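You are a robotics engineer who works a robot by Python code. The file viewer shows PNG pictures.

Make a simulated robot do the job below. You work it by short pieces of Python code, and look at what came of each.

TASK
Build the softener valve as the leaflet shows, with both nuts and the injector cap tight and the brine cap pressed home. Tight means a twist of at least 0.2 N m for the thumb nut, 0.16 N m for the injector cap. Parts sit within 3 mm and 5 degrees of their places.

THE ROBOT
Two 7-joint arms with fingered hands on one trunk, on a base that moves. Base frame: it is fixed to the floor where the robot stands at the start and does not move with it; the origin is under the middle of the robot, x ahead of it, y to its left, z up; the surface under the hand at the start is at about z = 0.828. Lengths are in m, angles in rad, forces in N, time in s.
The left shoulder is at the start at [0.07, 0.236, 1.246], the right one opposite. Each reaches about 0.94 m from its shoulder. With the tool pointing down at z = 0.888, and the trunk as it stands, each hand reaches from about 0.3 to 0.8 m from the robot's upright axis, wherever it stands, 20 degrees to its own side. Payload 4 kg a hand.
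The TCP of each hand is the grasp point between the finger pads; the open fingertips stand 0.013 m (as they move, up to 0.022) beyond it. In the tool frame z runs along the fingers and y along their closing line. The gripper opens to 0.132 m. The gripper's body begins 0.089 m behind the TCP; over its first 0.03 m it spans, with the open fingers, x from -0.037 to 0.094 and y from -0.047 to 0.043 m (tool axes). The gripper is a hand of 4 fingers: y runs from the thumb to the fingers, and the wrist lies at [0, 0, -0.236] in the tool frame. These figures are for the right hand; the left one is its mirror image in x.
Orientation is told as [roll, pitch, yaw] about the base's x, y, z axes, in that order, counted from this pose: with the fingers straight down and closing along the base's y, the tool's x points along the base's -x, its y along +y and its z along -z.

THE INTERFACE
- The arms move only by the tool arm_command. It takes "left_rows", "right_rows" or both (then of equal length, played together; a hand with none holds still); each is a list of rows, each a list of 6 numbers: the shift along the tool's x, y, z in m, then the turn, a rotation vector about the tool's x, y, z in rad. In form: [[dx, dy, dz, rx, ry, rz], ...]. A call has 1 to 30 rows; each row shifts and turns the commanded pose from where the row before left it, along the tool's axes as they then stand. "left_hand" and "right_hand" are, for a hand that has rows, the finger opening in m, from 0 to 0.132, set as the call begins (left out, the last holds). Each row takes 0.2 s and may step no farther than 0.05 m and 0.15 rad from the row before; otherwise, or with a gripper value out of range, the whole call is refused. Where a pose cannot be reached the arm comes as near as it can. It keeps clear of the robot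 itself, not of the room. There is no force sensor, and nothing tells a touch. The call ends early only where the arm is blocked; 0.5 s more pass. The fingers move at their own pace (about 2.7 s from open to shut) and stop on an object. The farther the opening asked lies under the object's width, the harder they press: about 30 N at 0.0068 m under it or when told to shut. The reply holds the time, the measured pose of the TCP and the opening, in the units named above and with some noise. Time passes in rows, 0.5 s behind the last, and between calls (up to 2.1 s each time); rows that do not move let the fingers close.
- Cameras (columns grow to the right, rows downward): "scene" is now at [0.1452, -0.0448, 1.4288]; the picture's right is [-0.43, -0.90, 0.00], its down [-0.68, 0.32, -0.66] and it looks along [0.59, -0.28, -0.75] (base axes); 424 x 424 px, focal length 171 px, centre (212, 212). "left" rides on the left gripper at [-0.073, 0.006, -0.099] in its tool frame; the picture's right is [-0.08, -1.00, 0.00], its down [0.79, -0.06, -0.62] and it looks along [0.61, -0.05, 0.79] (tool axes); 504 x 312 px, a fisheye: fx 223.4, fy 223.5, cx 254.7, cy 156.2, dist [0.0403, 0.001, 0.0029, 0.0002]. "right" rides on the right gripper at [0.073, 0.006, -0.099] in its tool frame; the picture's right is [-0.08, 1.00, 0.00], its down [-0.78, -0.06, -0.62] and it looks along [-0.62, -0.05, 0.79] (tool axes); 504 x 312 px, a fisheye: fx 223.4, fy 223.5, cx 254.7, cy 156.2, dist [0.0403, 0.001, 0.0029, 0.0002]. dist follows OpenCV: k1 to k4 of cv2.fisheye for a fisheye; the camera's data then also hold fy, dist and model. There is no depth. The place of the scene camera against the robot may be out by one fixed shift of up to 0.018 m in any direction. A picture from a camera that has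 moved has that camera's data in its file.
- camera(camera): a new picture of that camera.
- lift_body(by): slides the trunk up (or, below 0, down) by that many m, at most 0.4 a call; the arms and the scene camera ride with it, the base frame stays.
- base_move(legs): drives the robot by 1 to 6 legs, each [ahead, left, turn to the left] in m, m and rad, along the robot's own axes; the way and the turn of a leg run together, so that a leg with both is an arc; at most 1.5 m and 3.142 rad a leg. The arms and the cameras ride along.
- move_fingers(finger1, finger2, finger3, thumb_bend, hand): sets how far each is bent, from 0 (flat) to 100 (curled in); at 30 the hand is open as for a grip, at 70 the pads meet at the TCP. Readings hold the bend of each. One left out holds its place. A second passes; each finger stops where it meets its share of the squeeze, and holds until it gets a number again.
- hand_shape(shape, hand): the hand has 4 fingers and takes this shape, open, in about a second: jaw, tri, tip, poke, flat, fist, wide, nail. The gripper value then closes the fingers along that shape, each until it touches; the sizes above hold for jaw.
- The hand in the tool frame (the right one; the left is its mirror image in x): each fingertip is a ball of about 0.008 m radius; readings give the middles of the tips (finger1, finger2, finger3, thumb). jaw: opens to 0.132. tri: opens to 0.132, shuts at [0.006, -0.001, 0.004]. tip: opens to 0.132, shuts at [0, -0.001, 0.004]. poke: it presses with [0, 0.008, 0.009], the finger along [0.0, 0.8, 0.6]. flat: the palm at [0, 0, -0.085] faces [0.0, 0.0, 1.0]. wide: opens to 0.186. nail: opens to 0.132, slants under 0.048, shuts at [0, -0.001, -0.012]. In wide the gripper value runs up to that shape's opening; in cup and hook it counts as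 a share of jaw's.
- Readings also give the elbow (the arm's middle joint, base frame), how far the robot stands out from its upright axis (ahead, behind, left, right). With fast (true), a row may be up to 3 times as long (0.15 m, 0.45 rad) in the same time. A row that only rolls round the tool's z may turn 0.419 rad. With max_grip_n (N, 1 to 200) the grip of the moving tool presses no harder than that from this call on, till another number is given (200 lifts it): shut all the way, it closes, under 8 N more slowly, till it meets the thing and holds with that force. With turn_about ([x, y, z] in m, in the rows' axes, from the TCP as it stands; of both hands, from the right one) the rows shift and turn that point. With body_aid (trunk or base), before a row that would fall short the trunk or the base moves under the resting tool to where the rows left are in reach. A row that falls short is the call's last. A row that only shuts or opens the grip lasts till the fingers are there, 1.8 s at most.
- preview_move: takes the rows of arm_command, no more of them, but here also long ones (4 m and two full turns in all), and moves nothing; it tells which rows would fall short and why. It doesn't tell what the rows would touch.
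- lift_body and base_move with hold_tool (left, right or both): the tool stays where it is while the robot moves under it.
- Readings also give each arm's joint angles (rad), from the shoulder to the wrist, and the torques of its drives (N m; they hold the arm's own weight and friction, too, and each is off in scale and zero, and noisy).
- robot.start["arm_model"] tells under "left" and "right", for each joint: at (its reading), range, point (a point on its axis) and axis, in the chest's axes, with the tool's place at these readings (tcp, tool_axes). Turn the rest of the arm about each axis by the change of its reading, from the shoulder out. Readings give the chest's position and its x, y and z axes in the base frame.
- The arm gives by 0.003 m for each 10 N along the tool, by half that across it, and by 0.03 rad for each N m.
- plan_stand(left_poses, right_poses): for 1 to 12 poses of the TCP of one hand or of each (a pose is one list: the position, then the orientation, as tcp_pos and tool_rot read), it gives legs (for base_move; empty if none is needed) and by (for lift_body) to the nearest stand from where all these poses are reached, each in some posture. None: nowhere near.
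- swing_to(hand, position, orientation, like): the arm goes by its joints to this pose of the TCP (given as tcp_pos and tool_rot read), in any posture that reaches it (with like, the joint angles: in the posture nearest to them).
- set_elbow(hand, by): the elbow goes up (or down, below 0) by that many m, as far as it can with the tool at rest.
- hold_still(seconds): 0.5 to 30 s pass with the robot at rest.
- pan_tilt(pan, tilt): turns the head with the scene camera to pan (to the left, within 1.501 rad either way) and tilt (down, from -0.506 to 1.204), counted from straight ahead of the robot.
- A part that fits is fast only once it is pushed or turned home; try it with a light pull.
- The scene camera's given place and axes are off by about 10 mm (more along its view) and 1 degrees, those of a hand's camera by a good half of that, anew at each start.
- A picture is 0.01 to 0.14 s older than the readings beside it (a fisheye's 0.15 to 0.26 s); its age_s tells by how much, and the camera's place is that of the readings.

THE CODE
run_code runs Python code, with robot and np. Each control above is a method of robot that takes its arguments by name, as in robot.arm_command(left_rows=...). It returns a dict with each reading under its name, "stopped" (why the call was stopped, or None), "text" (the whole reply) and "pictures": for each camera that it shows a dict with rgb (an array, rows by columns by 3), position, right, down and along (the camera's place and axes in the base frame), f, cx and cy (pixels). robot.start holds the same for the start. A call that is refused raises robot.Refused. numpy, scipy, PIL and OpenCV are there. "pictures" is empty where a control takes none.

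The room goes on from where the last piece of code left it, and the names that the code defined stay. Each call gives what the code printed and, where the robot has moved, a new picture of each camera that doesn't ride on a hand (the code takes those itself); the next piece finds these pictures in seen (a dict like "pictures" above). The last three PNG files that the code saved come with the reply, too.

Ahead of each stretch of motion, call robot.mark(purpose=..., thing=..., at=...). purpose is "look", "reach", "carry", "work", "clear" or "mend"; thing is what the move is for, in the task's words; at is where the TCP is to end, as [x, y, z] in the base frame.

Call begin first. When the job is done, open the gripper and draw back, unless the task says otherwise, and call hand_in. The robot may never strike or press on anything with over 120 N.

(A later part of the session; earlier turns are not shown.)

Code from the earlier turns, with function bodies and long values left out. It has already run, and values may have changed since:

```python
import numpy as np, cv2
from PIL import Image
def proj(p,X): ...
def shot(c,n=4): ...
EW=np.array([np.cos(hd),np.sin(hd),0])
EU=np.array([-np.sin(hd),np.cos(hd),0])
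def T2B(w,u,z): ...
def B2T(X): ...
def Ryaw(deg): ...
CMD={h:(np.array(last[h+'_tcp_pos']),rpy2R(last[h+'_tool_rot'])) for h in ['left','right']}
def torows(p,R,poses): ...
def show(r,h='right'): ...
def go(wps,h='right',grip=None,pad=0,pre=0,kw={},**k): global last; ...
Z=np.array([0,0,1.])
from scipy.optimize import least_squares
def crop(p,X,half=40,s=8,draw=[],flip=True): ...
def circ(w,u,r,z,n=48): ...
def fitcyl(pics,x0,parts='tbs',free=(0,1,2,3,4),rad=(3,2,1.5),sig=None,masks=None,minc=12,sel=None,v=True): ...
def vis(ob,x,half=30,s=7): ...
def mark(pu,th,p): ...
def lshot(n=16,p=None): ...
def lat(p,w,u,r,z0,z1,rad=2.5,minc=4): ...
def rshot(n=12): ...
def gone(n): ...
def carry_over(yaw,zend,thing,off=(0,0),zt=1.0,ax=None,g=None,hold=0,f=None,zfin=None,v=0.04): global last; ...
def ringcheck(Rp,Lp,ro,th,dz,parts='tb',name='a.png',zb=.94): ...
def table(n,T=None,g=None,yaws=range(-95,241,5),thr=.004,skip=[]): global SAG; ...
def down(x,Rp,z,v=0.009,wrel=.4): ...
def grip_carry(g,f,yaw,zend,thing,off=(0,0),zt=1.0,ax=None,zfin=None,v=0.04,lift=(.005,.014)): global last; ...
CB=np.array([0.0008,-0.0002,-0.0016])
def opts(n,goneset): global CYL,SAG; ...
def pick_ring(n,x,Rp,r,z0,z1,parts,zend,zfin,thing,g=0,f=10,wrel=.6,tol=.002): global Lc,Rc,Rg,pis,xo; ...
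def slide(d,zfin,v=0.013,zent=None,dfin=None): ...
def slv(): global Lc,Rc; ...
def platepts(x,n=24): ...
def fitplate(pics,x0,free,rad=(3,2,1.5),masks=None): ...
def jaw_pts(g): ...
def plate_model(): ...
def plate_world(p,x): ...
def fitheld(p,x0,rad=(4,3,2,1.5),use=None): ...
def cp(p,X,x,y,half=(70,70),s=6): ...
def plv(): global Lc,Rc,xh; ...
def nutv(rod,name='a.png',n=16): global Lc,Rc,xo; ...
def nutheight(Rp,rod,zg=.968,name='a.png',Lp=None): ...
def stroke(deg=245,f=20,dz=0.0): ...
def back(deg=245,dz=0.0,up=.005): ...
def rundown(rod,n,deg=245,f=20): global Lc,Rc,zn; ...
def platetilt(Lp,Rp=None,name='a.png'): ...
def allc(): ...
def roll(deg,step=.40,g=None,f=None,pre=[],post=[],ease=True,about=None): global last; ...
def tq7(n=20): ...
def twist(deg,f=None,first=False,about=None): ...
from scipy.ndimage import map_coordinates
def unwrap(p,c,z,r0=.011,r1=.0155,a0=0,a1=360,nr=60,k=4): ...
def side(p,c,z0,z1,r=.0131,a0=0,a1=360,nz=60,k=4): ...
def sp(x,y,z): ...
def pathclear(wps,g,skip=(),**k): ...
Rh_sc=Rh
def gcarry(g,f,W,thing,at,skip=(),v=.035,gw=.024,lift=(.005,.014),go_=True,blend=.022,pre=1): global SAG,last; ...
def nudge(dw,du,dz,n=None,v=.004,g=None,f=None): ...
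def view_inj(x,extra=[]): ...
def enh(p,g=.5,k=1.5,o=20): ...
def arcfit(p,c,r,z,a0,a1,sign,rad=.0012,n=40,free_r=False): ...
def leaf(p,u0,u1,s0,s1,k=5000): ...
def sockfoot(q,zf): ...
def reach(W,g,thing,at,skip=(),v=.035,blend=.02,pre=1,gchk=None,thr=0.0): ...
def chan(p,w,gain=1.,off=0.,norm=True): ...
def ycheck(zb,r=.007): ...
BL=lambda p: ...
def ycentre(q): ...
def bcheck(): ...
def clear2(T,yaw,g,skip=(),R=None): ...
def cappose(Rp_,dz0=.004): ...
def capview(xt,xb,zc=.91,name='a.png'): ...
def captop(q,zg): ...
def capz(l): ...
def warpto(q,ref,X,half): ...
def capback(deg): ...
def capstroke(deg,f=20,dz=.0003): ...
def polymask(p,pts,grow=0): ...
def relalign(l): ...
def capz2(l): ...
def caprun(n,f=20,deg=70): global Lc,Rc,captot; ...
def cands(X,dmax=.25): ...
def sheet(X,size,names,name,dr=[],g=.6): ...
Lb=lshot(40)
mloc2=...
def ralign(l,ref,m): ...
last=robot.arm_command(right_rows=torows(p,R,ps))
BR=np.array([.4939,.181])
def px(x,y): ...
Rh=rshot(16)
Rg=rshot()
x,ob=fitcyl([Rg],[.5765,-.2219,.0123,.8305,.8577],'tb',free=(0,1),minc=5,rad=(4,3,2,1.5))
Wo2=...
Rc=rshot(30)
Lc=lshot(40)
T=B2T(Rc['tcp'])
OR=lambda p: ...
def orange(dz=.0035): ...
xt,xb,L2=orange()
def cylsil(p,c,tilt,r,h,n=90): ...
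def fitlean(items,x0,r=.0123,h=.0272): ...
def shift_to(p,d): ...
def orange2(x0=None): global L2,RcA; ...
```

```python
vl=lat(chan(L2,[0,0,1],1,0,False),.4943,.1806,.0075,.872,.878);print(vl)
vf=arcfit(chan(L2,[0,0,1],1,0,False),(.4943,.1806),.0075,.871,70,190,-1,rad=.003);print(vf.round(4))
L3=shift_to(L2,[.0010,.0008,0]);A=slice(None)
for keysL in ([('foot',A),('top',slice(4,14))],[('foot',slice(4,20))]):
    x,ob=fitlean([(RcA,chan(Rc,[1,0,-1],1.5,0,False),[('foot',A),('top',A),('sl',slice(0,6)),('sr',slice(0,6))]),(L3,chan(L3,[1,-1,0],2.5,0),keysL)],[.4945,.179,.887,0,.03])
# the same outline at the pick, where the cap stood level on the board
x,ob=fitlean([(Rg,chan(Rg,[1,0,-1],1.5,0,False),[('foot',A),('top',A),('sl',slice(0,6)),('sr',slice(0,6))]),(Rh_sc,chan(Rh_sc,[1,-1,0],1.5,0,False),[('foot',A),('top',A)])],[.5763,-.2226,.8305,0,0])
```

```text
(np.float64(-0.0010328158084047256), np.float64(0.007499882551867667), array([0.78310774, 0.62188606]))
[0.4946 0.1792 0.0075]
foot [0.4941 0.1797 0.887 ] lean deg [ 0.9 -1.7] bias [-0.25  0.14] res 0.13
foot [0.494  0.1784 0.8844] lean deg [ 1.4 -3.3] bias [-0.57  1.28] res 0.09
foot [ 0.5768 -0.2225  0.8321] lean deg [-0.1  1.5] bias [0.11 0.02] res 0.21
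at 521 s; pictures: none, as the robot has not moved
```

```python
p,R=CMD['right']
go([(p+T2B(0,.0002,-.002),R),(p+T2B(0,.0002,-.0135),R)],v=.004,blend=.001)
Rc1=Rc;Rc=rshot(40);Lc=lshot(60);T=B2T(Rc['tcp']);zf=T[2]-.0234
L2=ralign(Lc,Lb,mloc2)
print('boss foot',arcfit(Rc,BR,.009,.86,40,140,+1,rad=.002).round(4),'cap foot',arcfit(chan(Rc,[1,0,-1],1.5,0,False),BR,.0123,zf,0,180,-1,rad=.003).round(4),zf)
dr=[(circ(*BR,.009,.86),(0,255,255)),(circ(*BR,.0123,zf),(255,0,255))]
X=T2B(*BR,.878)
Image.fromarray(np.hstack([crop(enh(Rc,.45,1.6,25),X,(30,44),11,dr),crop(enh(L2,.5,1.6,30),X,(24,30.25),16,dr)])).save('a.png')
```

```text
t 521.8 right T [0.4941 0.1809 0.8975] rpy [-2.00e-01 -1.00e-01 -1.14e+02] cmd-meas mm [ 1.   0.1 -1. ] grip 0.0214 stop None
fused [0.4941 0.1805 0.898 ] cmd-read [ 1.   0.1 -1. ] cmd-cam [ 1.1  0.9 -2. ]
left align 0.788 [ 1.79 -0.77]
local [ 0.35 -0.23] 0.71
boss foot [0.4936 0.1788 0.009 ] cap foot [0.4928 0.1819 0.0123] 0.8746021638107846
at 522 s; pictures: scene, a.png
```

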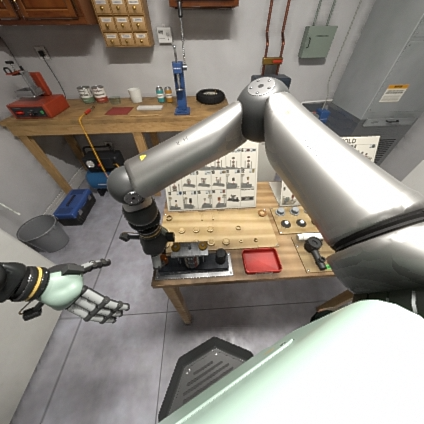

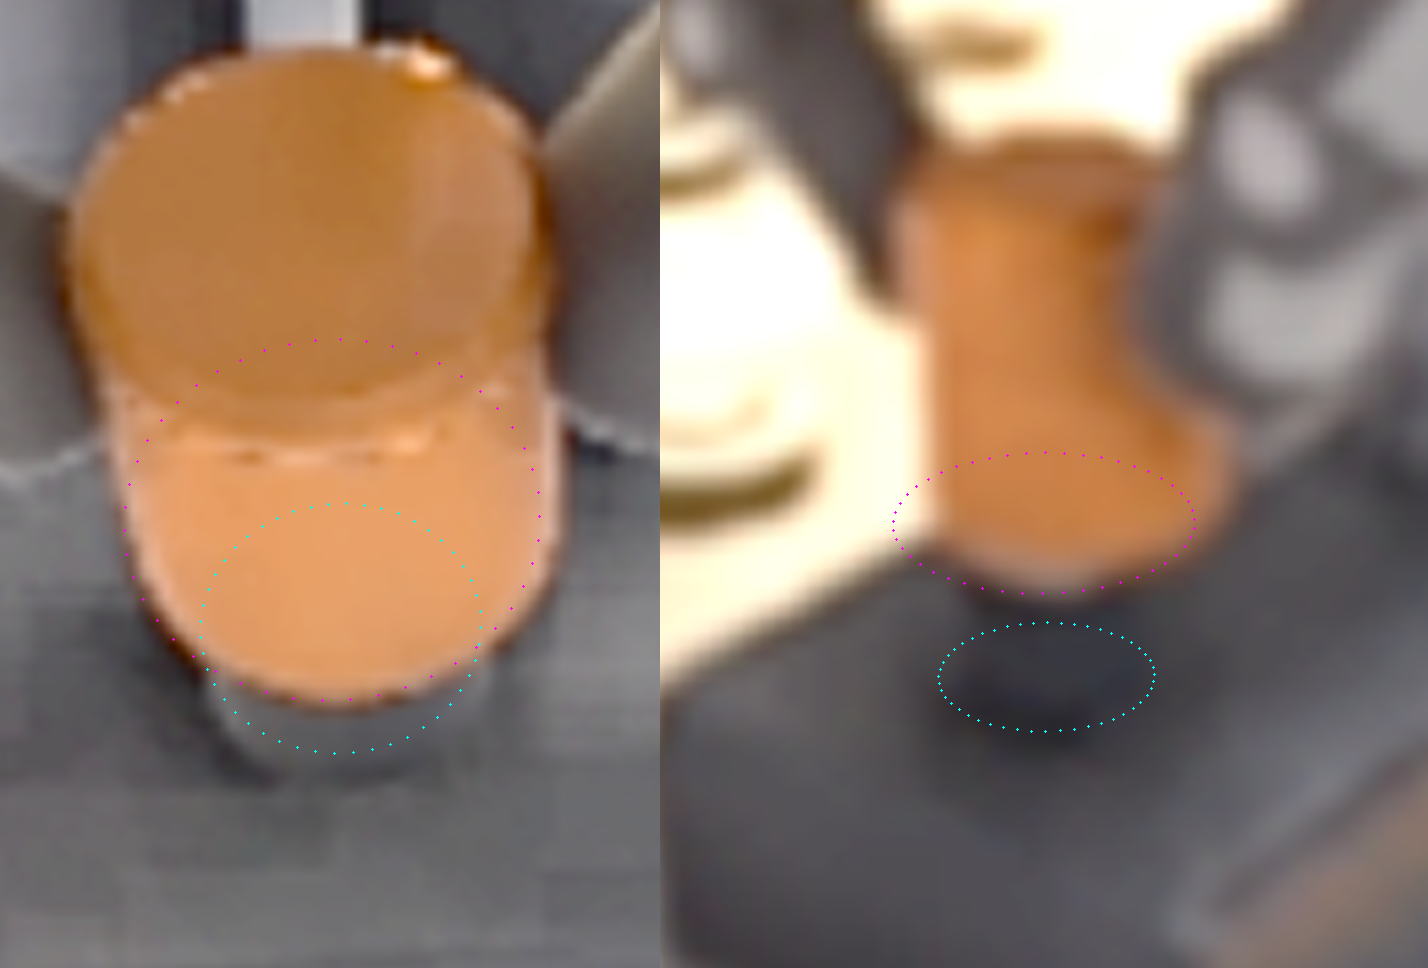

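```python
mark('work','brine cap',T2B(*BR,.8835))
p,R=CMD['right']
ps=[(p+T2B(*d),R) for d in [(.0008,.0006,-.0005),(.0008,.0006,-.002),(.0008,.0006,-.0045),(.0008,.0006,-.0075)]]
last=robot.arm_command(right_rows=torows(p,R,ps),max_grip_n=26);CMD['right']=ps[-1];show(last)
Rc1=Rc;Lc1=Lc;Rc=rshot(30);Lc=lshot(40);print(last['right_fingertips'],last['right_joint torques'])
Image.fromarray(np.hstack([crop(enh(q,.5,1.4,20),q['tcp']+[0,0,-.012],(28,40),9) for q in (Rc1,Rc)]+[crop(enh(Lc,.5,1.6,30),T2B(*BR,.878),(20,25.7),14,dr[:1])[:720]]  if False else [crop(enh(q,.5,1.4,20),q['tcp']+[0,0,-.012],(28,40),9) for q in (Rc1,Rc)])).save('a.png')
Image.fromarray(np.hstack([crop(enh(l,.5,1.6,30),T2B(*BR,.878),(20,26),14,dr[:1]) for l in (Lc1,Lc)])).save('b.png')
```

```text
t 522.9 right T [0.4932 0.1816 0.8904] rpy [-2.00e-01 -1.00e-01 -1.14e+02] cmd-meas mm [ 2.7  0.  -1.4] grip 0.0212 stop None
fused [0.4946 0.1815 0.8899] cmd-read [ 2.7  0.  -1.4] cmd-cam [-0.   0.2 -0.4]
left align 0.787 [ 1.83 -0.77]
[[0.0231, 0.0774, 0.0038], [0.0006, 0.0173, 0.0047], [-0.0227, 0.0889, -0.0019], [0.0004, -0.018, 0.0024]] [20.55, 0.66, 7.9, -1.71, 0.1, -0.08, 0.06]
at 523 s; pictures: scene, a.png, b.png
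```

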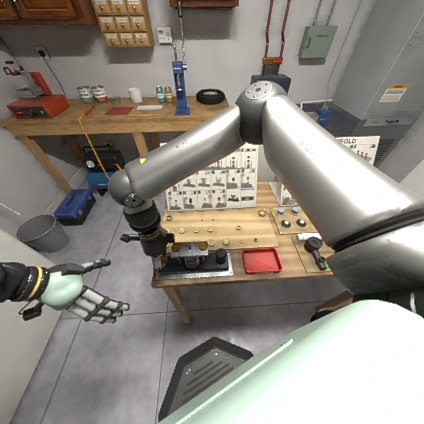

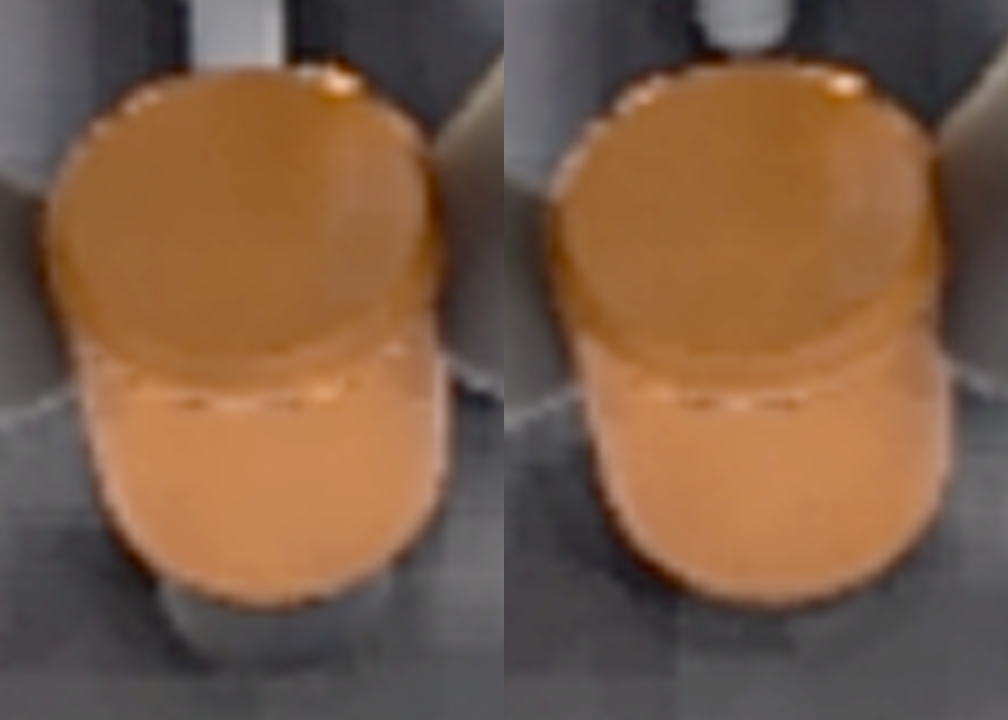

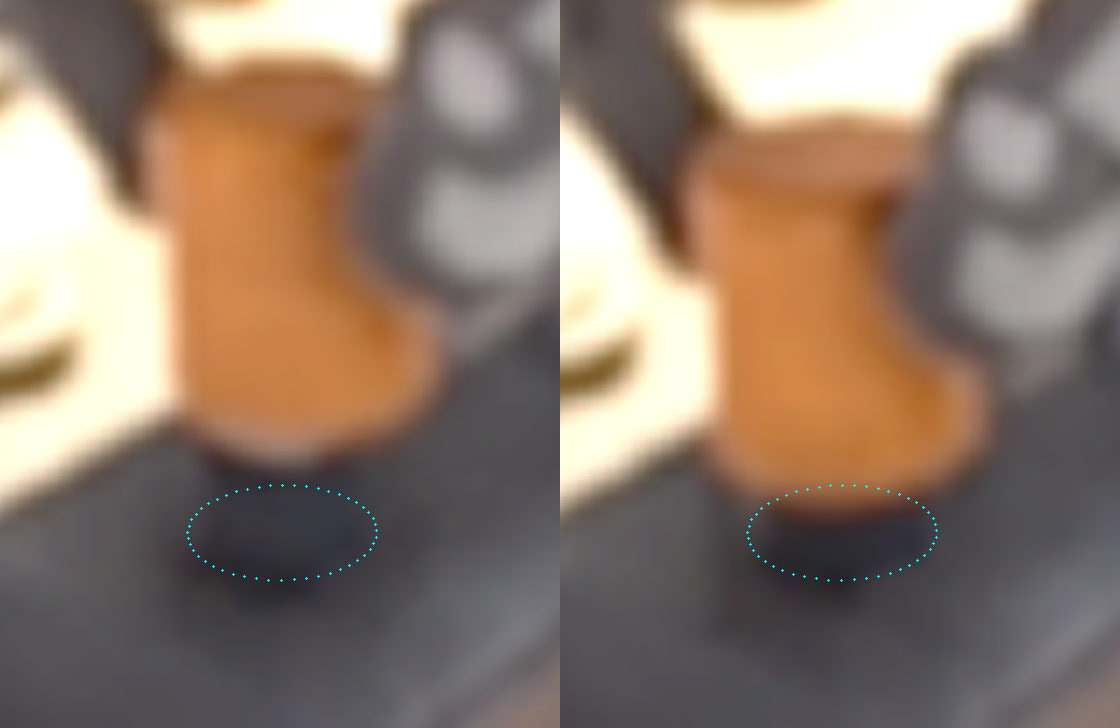

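```python
nudge(0,0,-.0105,v=.003)
Rc1=Rc;Lc1=Lc;Rc=rshot(30);Lc=lshot(40);print(last['right_fingertips'],last['right_joint torques'])
dr=[(circ(*BR,.0123,.86),(0,255,255))]
Image.fromarray(np.hstack([crop(enh(q,.5,1.4,20),q['tcp']+[0,0,-.012],(28,40),9) for q in (Rc1,Rc)])).save('a.png')
Image.fromarray(np.hstack([crop(enh(l,.5,1.6,30),T2B(*BR,.878),(20,26),14,dr[:1]) for l in (Lc1,Lc)])).save('b.png')
```

```text
t 524.5 right T [0.4942 0.1819 0.881 ] rpy [-1.00e-01  1.00e-01 -1.14e+02] cmd-meas mm [ 1.7 -0.3 -2.5] grip 0.0213 stop None
fused [0.495  0.1815 0.8815] cmd-read [ 1.7 -0.3 -2.5] cmd-cam [ 0.   0.6 -3.4]
left align 0.77 [ 2.04 -0.88]
[[0.0231, 0.0774, 0.0038], [-0.0003, 0.0153, 0.0035], [-0.0227, 0.0889, -0.0019], [0.0004, -0.018, 0.0024]] [19.04, 0.41, 6.62, -1.78, 0.03, -0.28, 0.1]
at 524 s; pictures: scene, a.png, b.png
```

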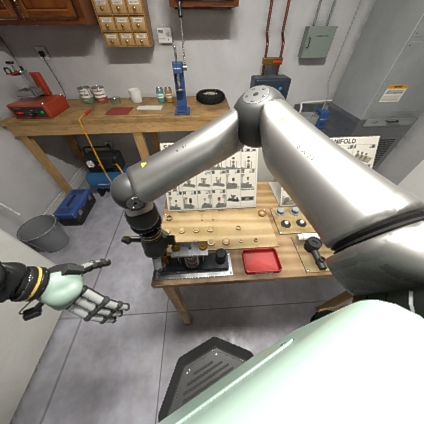

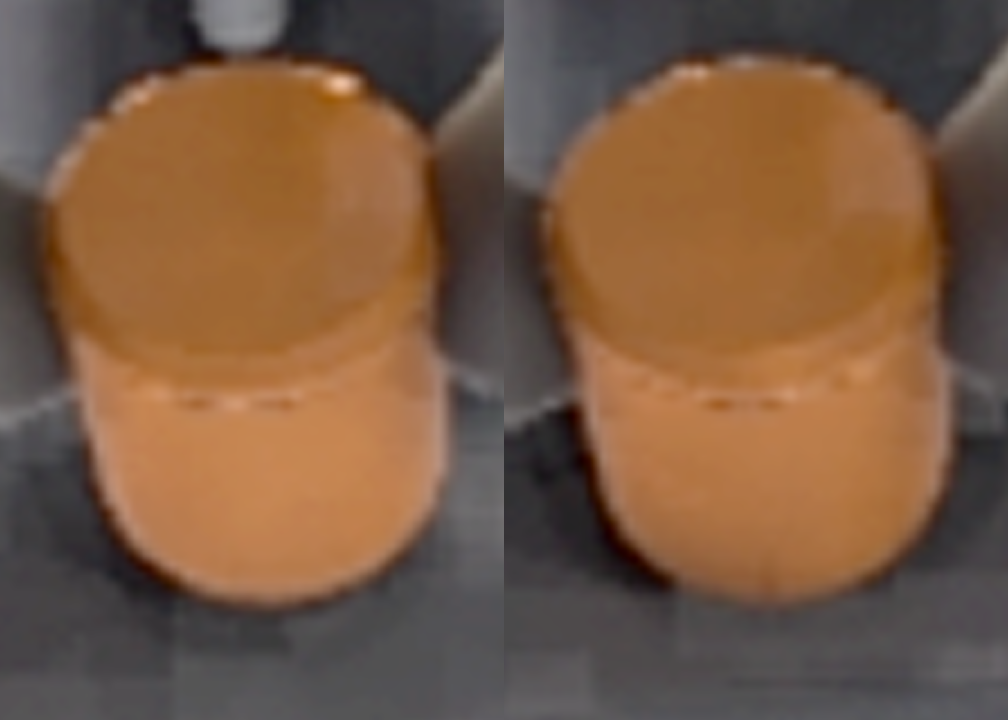

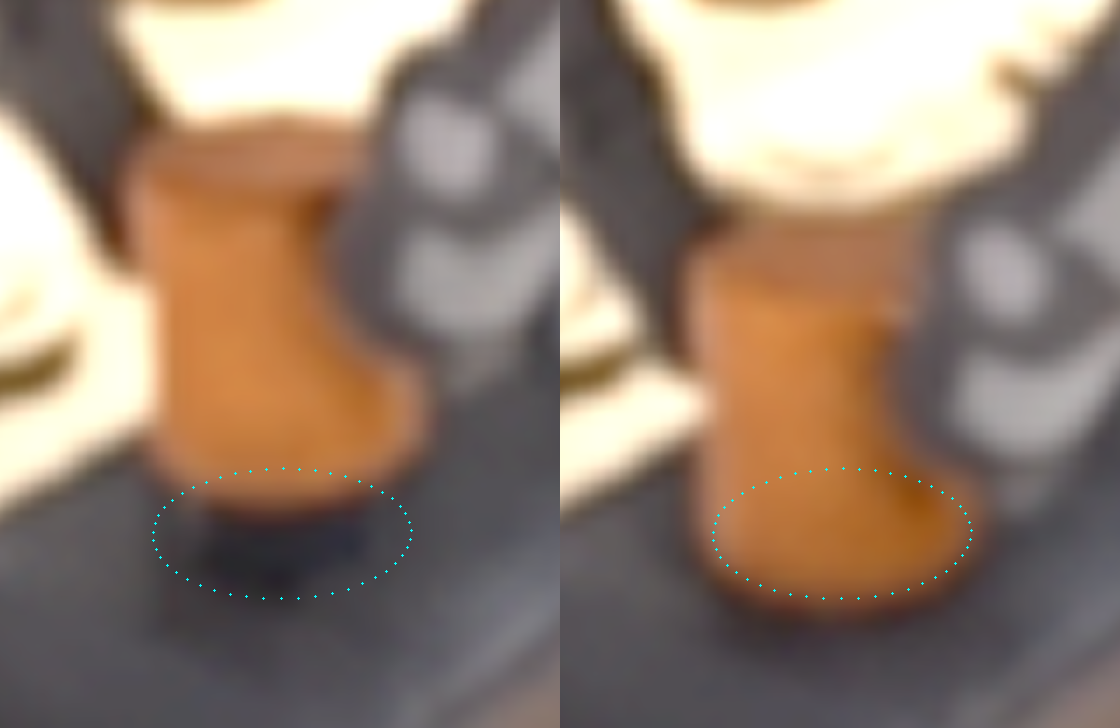

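```python
p,R=CMD['right']
ps=[(p+T2B(-.0003,0,z),R) for z in (-.002,-.0045,-.0065)]
last=robot.arm_command(right_rows=torows(p,R,ps),max_grip_n=30);CMD['right']=ps[-1];show(last)
Rc1=Rc;Lc1=Lc;Rc=rshot(30);Lc=lshot(40);print(last['right_fingertips'],last['right_joint torques'])
Image.fromarray(np.hstack([crop(enh(q,.5,1.4,20),q['tcp']+[0,0,-.012],(28,40),9) for q in (Rc1,Rc)])).save('a.png')
Image.fromarray(np.hstack([crop(enh(ralign(l,Lb,mloc2),.5,1.6,30),T2B(*BR,.878),(20,26),14,dr[:1]) for l in (Lc1,Lc)])).save('b.png')
```

```text
t 525.2 right T [0.4933 0.1818 0.8794] rpy [ 1.00e-01  2.00e-01 -1.14e+02] cmd-meas mm [ 2.3 -0.2 -7.4] grip 0.0216 stop None
fused [0.4944 0.1813 0.8792] cmd-read [ 2.3 -0.2 -7.4] cmd-cam [ 0.1  0.7 -7.1]
left align 0.768 [ 2.39 -1.06]
[[0.0231, 0.0774, 0.0038], [-0.0003, 0.0153, 0.0035], [-0.0227, 0.0889, -0.0019], [0.0004, -0.018, 0.0024]] [13.84, 0.61, 3.15, -1.07, 0.42, -0.46, 0.09]
local [ 0.49 -0.31] 0.62
local [ 0.47 -0.34] 0.63
at 525 s; pictures: scene, a.png, b.png
```

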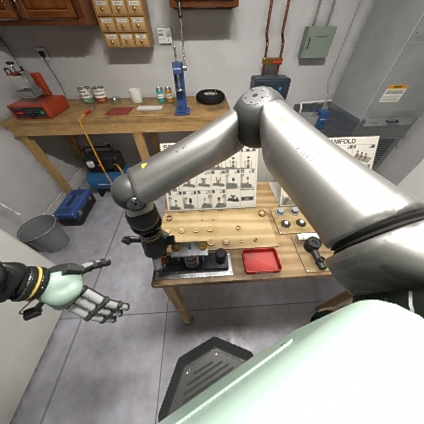

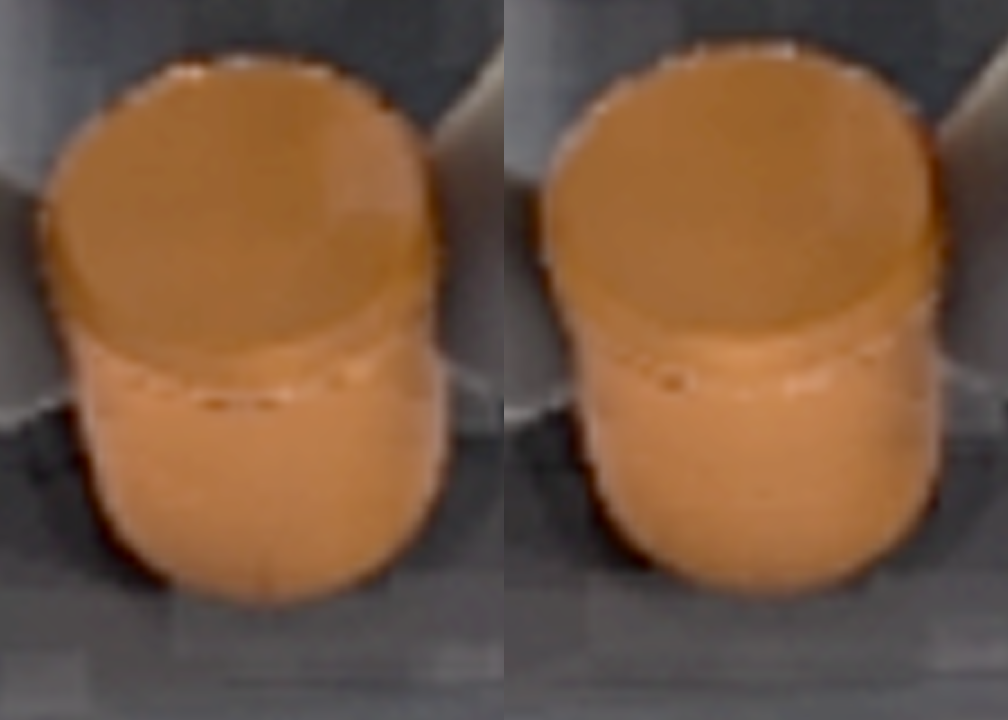

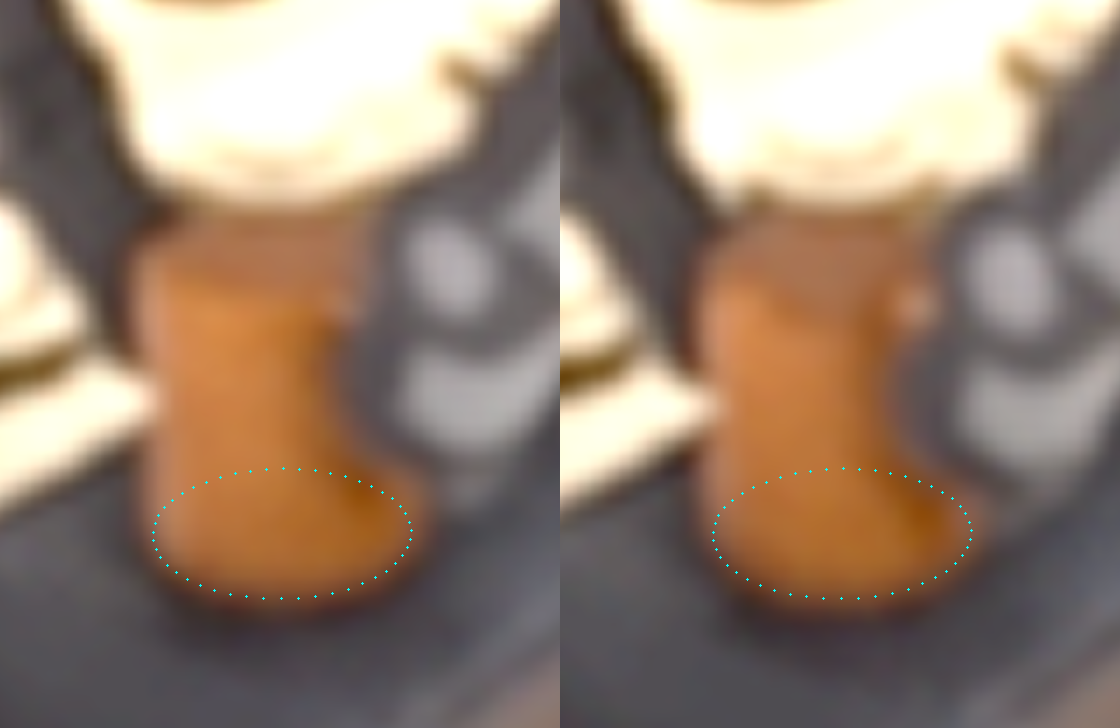

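```python
p,R=CMD['right']
ps=[(p+T2B(0,0,z),R) for z in (.003,.0055)]
last=robot.arm_command(right_rows=torows(p,R,ps),right_hand=0.0,max_grip_n=2.5);CMD['right']=ps[-1];show(last)
print(last['right_fingertips'],last['right_joint torques'])
Rc1=rshot(16);Lc1=lshot(40)
```

```text
t 526.1 right T [0.4936 0.1819 0.8815] rpy [-1.00e-01  2.00e-01 -1.14e+02] cmd-meas mm [ 2.  -0.3 -4. ] grip 0.0212 stop None
[[0.0231, 0.0774, 0.0038], [0.0001, 0.0171, 0.005], [-0.0234, 0.084, 0.0008], [-0.0002, -0.0196, 0.0031]] [18.04, 1.1, 5.84, -1.66, 0.07, -0.24, 0.03]
fused [0.4944 0.1816 0.8809] cmd-read [ 2.  -0.3 -4. ] cmd-cam [ 0.4  0.3 -2.9]
left align 0.769 [ 1.99 -0.85]
at 526 s; pictures: scene
```

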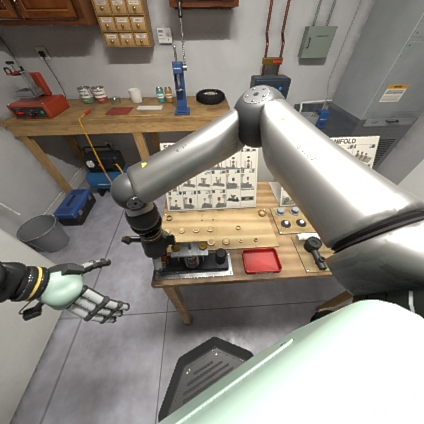

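```python
p,R=CMD['right']
ps=[(p+T2B(0,0,z),R) for z in (.002,.0045)]
last=robot.arm_command(right_rows=torows(p,R,ps));CMD['right']=ps[-1];show(last)
print(last['right_fingertips'],last['right_joint torques'])
Rc=rshot(24);Lc=lshot(40)
Image.fromarray(np.hstack([crop(enh(q,.5,1.4,20),q['tcp']+[0,0,-.012],(28,40),9) for q in (Rc1,Rc)])).save('a.png')
Image.fromarray(np.hstack([crop(enh(ralign(l,Lb,mloc2),.5,1.6,30),T2B(*BR,.878),(20,26),14,dr[:1]) for l in (Lc1,Lc)])).save('b.png')
```

```text
t 527.0 right T [0.494  0.182  0.8831] rpy [-1.00e-01  1.00e-01 -1.14e+02] cmd-meas mm [ 1.6 -0.4 -1.1] grip 0.0211 stop None
[[0.0235, 0.0903, -0.0024], [-0.0004, 0.0178, 0.0054], [-0.0232, 0.0913, -0.0031], [-0.0002, -0.0212, 0.0027]] [21.9, 1.23, 8.34, -1.43, -0.02, -0.39, 0.1]
fused [0.4948 0.1813 0.8828] cmd-read [ 1.6 -0.4 -1.1] cmd-cam [ 0.   0.9 -0.5]
left align 0.757 [ 1.95 -0.93]
local [ 0.47 -0.26] 0.62
local [ 0.54 -0.35] 0.59
at 527 s; pictures: scene, a.png, b.png
```

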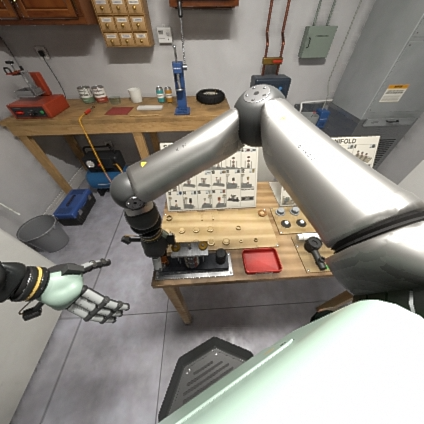

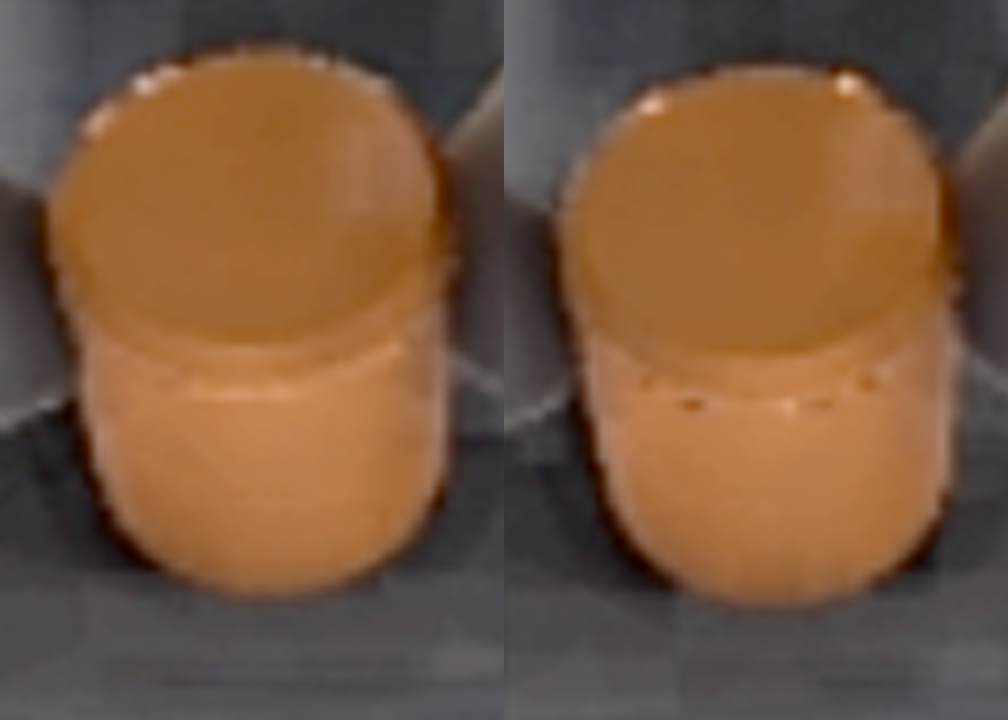

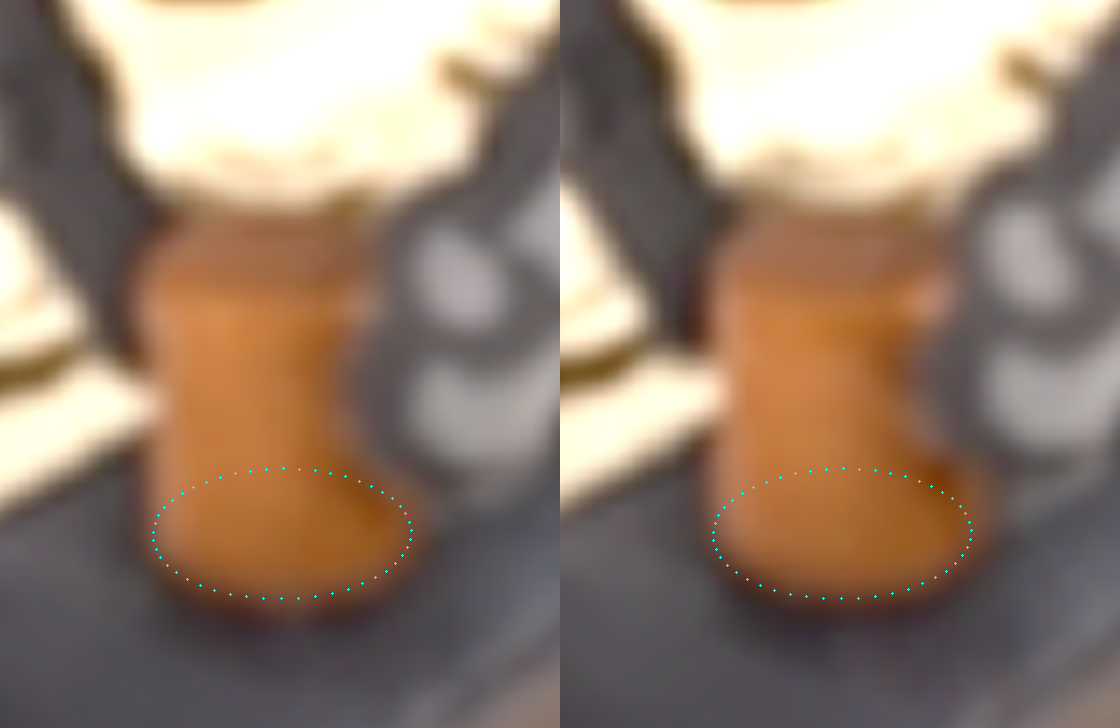

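```python
import inspect
print(B2T(np.array(last['right_tcp_pos'])) if 'right_tcp_pos' in last else list(last.keys()))
print(last['text'][:2500])
r_=rshot(); l_=lshot()
```

```text
[0.49404692 0.18198785 0.8831    ]
t: 527.0
left_tcp_pos: [0.4674, 0.1227, 0.9623]
left_tool_rot: [-0.004, 0.525, 1.668]
left_grip_width: 0.1319
left_shape: jaw
left_bend: [30.0, 30.0, 30.0, 30.0]
left_fingertips: [[-0.0226, 0.074, 0.0048], [0.0006, 0.0739, 0.0045], [0.023, 0.0747, 0.0048], [-0.0003, -0.0755, 0.0041]]
left_joint angles: [1.789, 1.079, -1.873, 2.327, -0.908, 0.112, -0.209]
left_joint torques: [19.77, -2.03, 10.8, 0.44, 0.77, 0.15, 0.2]
left_elbow: [0.317, 0.5266, 1.2799]
right_tcp_pos: [0.5263, -0.0145, 0.8831]
right_tool_rot: [-0.001, 0.001, -1.99]
right_grip_width: 0.0211
right_shape: tip
right_bend: [15.0, 64.0, 14.0, 63.0]
right_fingertips: [[0.0235, 0.0903, -0.0024], [-0.0004, 0.0178, 0.0054], [-0.0232, 0.0913, -0.0031], [-0.0002, -0.0212, 0.0027]]
right_joint angles: [1.78, 0.192, -1.99, 1.789, -1.159, 0.119, -2.714]
right_joint torques: [21.9, 1.23, 8.34, -1.43, -0.02, -0.39, 0.1]
right_elbow: [0.4714, -0.2709, 1.3103]
right joints allow a turn about the tool's z of: [5.76, -0.349]
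trunk travel left (down, up): [-0.727, 0.213]
robot x, y, heading: [0.059, -0.0, -0.002]
stands out: [0.572, 0.288, 0.6, 0.337]
chest position: [0.0631, 0.0019, 1.2472]
chest axes: [[1.0, 0.0, -0.0035], [0.0, 1.0, -0.0011], [0.0035, 0.0011, 1.0]]
head pan, tilt: [-0.445, 0.852]
fused [0.4948 0.1813 0.8828] cmd-read [ 1.6 -0.4 -1.1] cmd-cam [ 0.   0.9 -0.5]
left align 0.756 [ 1.95 -0.92]
at 527 s; pictures: none, as the robot has not moved
```

```python
from PIL import Image
print(type(r_), type(l_))
def toimg(x):
    if isinstance(x,dict): return x['rgb']
    if isinstance(x,tuple): 
        for e in x:
            if isinstance(e,dict): return e['rgb']
    return x
for nm,x in (('r',r_),('l',l_)):
    a=np.clip(np.array(toimg(x)),0,255).astype(np.uint8)
    Image.fromarray(a).resize((a.shape[1]*2,a.shape[0]*2),Image.LANCZOS).save(f'/tmp/{nm}_now.png')
W=[((0.4948,0.1813,0.895),246),((0.4948,0.186,0.925),246),((0.56,0.195,0.96),244),((0.62,0.19,1.0),230)]
print(pathclear(W,0.036,('brine','bvalve'),v=0.06))
```

```text
<class 'dict'> <class 'dict'>
Traceback (most recent call last):
  File "code208", line 13, in <module>
    print(pathclear(W,0.036,('brine','bvalve'),v=0.06))
          ~~~~~~~~~^^^^^^^^^^^^^^^^^^^^^^^^^^^^^^^^^^^
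  File "code137", line 2, in pathclear
    ps=path(*CMD['right'],wps,**k)
  File "code5", line 20, in path
    d=Rot.from_matrix(Rs[i].T@Rs[i+1]).as_rotvec()
                      ~~~~~~~^~~~~~~~
ValueError: matmul: Input operand 1 does not have enough dimensions (has 0, gufunc core with signature (n?,k),(k,m?)->(n?,m?) requires 1)
at 527 s; pictures: r_now.png, l_now.png
```

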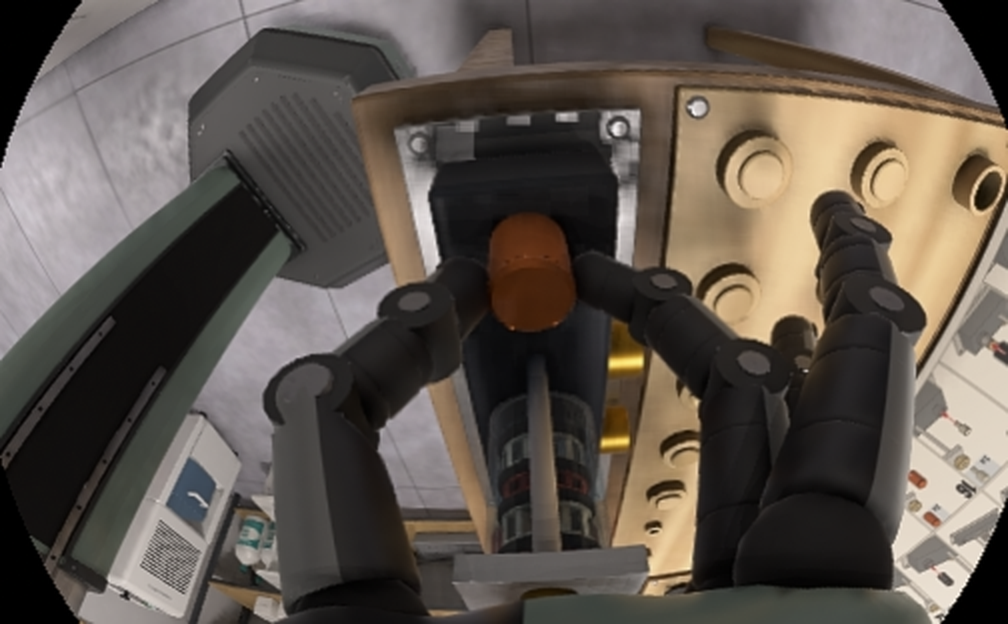

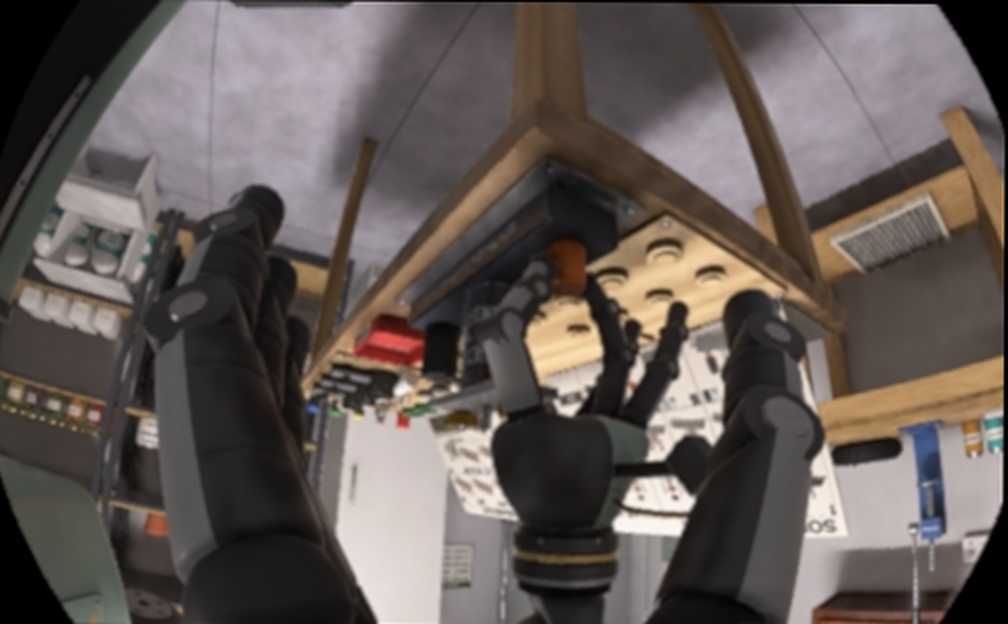

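```python
print(CB, CMD['right'][0], B2T(CMD['right'][0]))
print(np.round(CMD['right'][1],3)); print(np.round(Ryaw(246),3))
```

```text
[ 0.0008 -0.0002 -0.002 ] [ 0.52759797 -0.01543687  0.882     ] [0.4956 0.1816 0.882 ]
[[ 0.407  0.914  0.   ]
 [ 0.914 -0.407  0.   ]
 [ 0.     0.    -1.   ]]
[[ 0.407  0.914  0.   ]
 [ 0.914 -0.407  0.   ]
 [ 0.     0.    -1.   ]]
at 527 s; pictures: none, as the robot has not moved
```

```python
l0=l_; r0=r_
mark('work','brine cap',T2B(0.4948,0.1813,0.887))
nudge(0,0,.004,v=.002)
print(B2T(np.array(last['right_tcp_pos'])), last['right_grip_width'], last['right_joint torques'], last['right_fingertips'])
r1=rshot(); l1=lshot()
def cr(x,box,s=8):
    a=np.clip(np.array(x['rgb']),0,255).astype(float)
    a=(255*(a/255)**0.6).astype(np.uint8)
    return Image.fromarray(a).crop(box).resize(((box[2]-box[0])*s,(box[3]-box[1])*s),Image.BICUBIC)
A=[cr(l0,(250,100,320,170)),cr(l1,(250,100,320,170)),cr(r0,(230,100,300,170)),cr(r1,(230,100,300,170))]
im=Image.new('RGB',(1120,1120))
for i,a in enumerate(A): im.paste(a,((i%2)*560,(i//2)*560))
im.save('/tmp/pull.png')
```

```text
t 527.9 right T [0.4942 0.1827 0.8859] rpy [-1.00e-01  1.00e-01 -1.14e+02] cmd-meas mm [ 1.4 -1.1  0.1] grip 0.0214 stop None
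[0.4941955  0.18269349 0.8859    ] 0.0214 [21.85, 0.46, 8.54, -1.59, 0.03, 0.01, 0.1] [[0.0238, 0.0917, -0.0042], [-0.0004, 0.0178, 0.0054], [-0.0235, 0.0923, -0.0038], [-0.0002, -0.0212, 0.0027]]
fused [0.4946 0.1815 0.8853] cmd-read [ 1.4 -1.1  0.1] cmd-cam [0.5 1.3 1.3]
left align 0.771 [ 1.92 -0.93]
at 528 s; pictures: scene, pull.png
```

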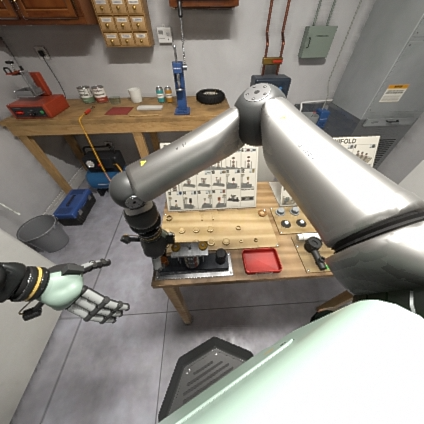

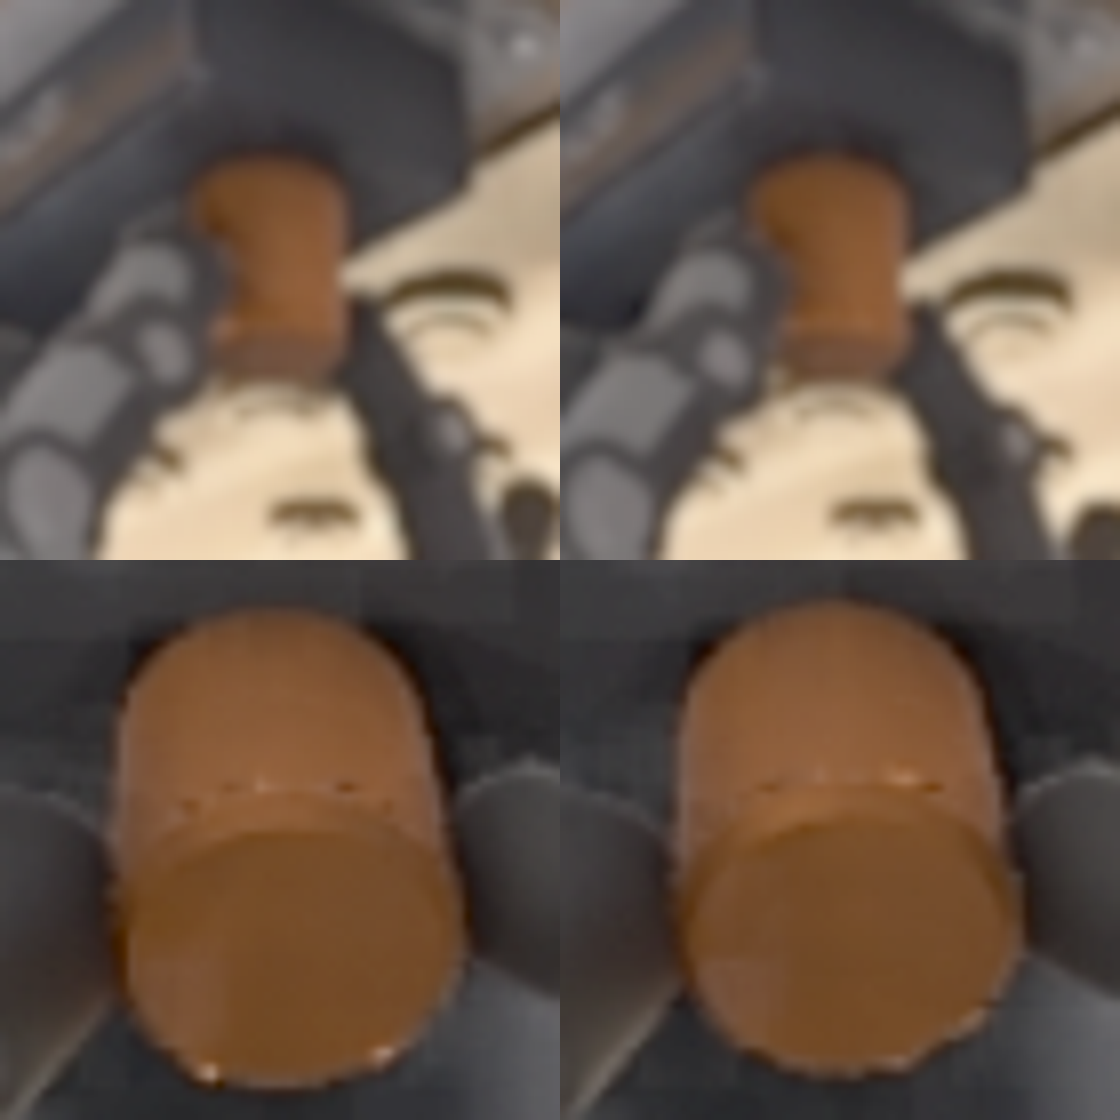

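```python
W=[((0.4948,0.1818,0.900),246),((0.4948,0.188,0.93),246),((0.495,0.195,1.00),243),((0.49,0.185,1.06),235)]
wps=[(T2B(*(np.array(T)+CB)),Ryaw(y)) for T,y in W]
m=pathclear(wps,0.04,('brine','bvalve'),v=.025,blend=.02,om=.145)
print(m)
assert m>0.002
mark('clear','brine cap',T2B(0.49,0.185,1.06))
go(wps,v=.025,blend=.02,om=.145,grip=0.04,pre=3,kw=dict(max_grip_n=200))
r2=rshot(); l2=lshot(); s2=shot('scene',12)
for nm,x in (('r',r2),('l',l2),('s',s2)):
    a=np.clip(np.array(x['rgb']),0,255).astype(np.uint8)
    k=3 if nm!='s' else 3
    Image.fromarray(a).resize((a.shape[1]*k,a.shape[0]*k),Image.LANCZOS).save(f'/tmp/{nm}_fin.png')
```

```text
9 rows 21 34 37 41 53 62 75 87 92
0.02069561977510995
t 531.8 right T [0.4899 0.1848 1.0574] rpy [ 0.000e+00  1.000e-01 -1.253e+02] cmd-meas mm [0.9 0.  0.6] grip 0.0395 stop None
fused [0.4902 0.1842 1.0583] cmd-read [0.9 0.  0.6] cmd-cam [ 0.3  1.1 -1.3]
left align 0.862 [ 1.43 -0.68]
at 532 s; pictures: scene, r_fin.png, l_fin.png, s_fin.png
```

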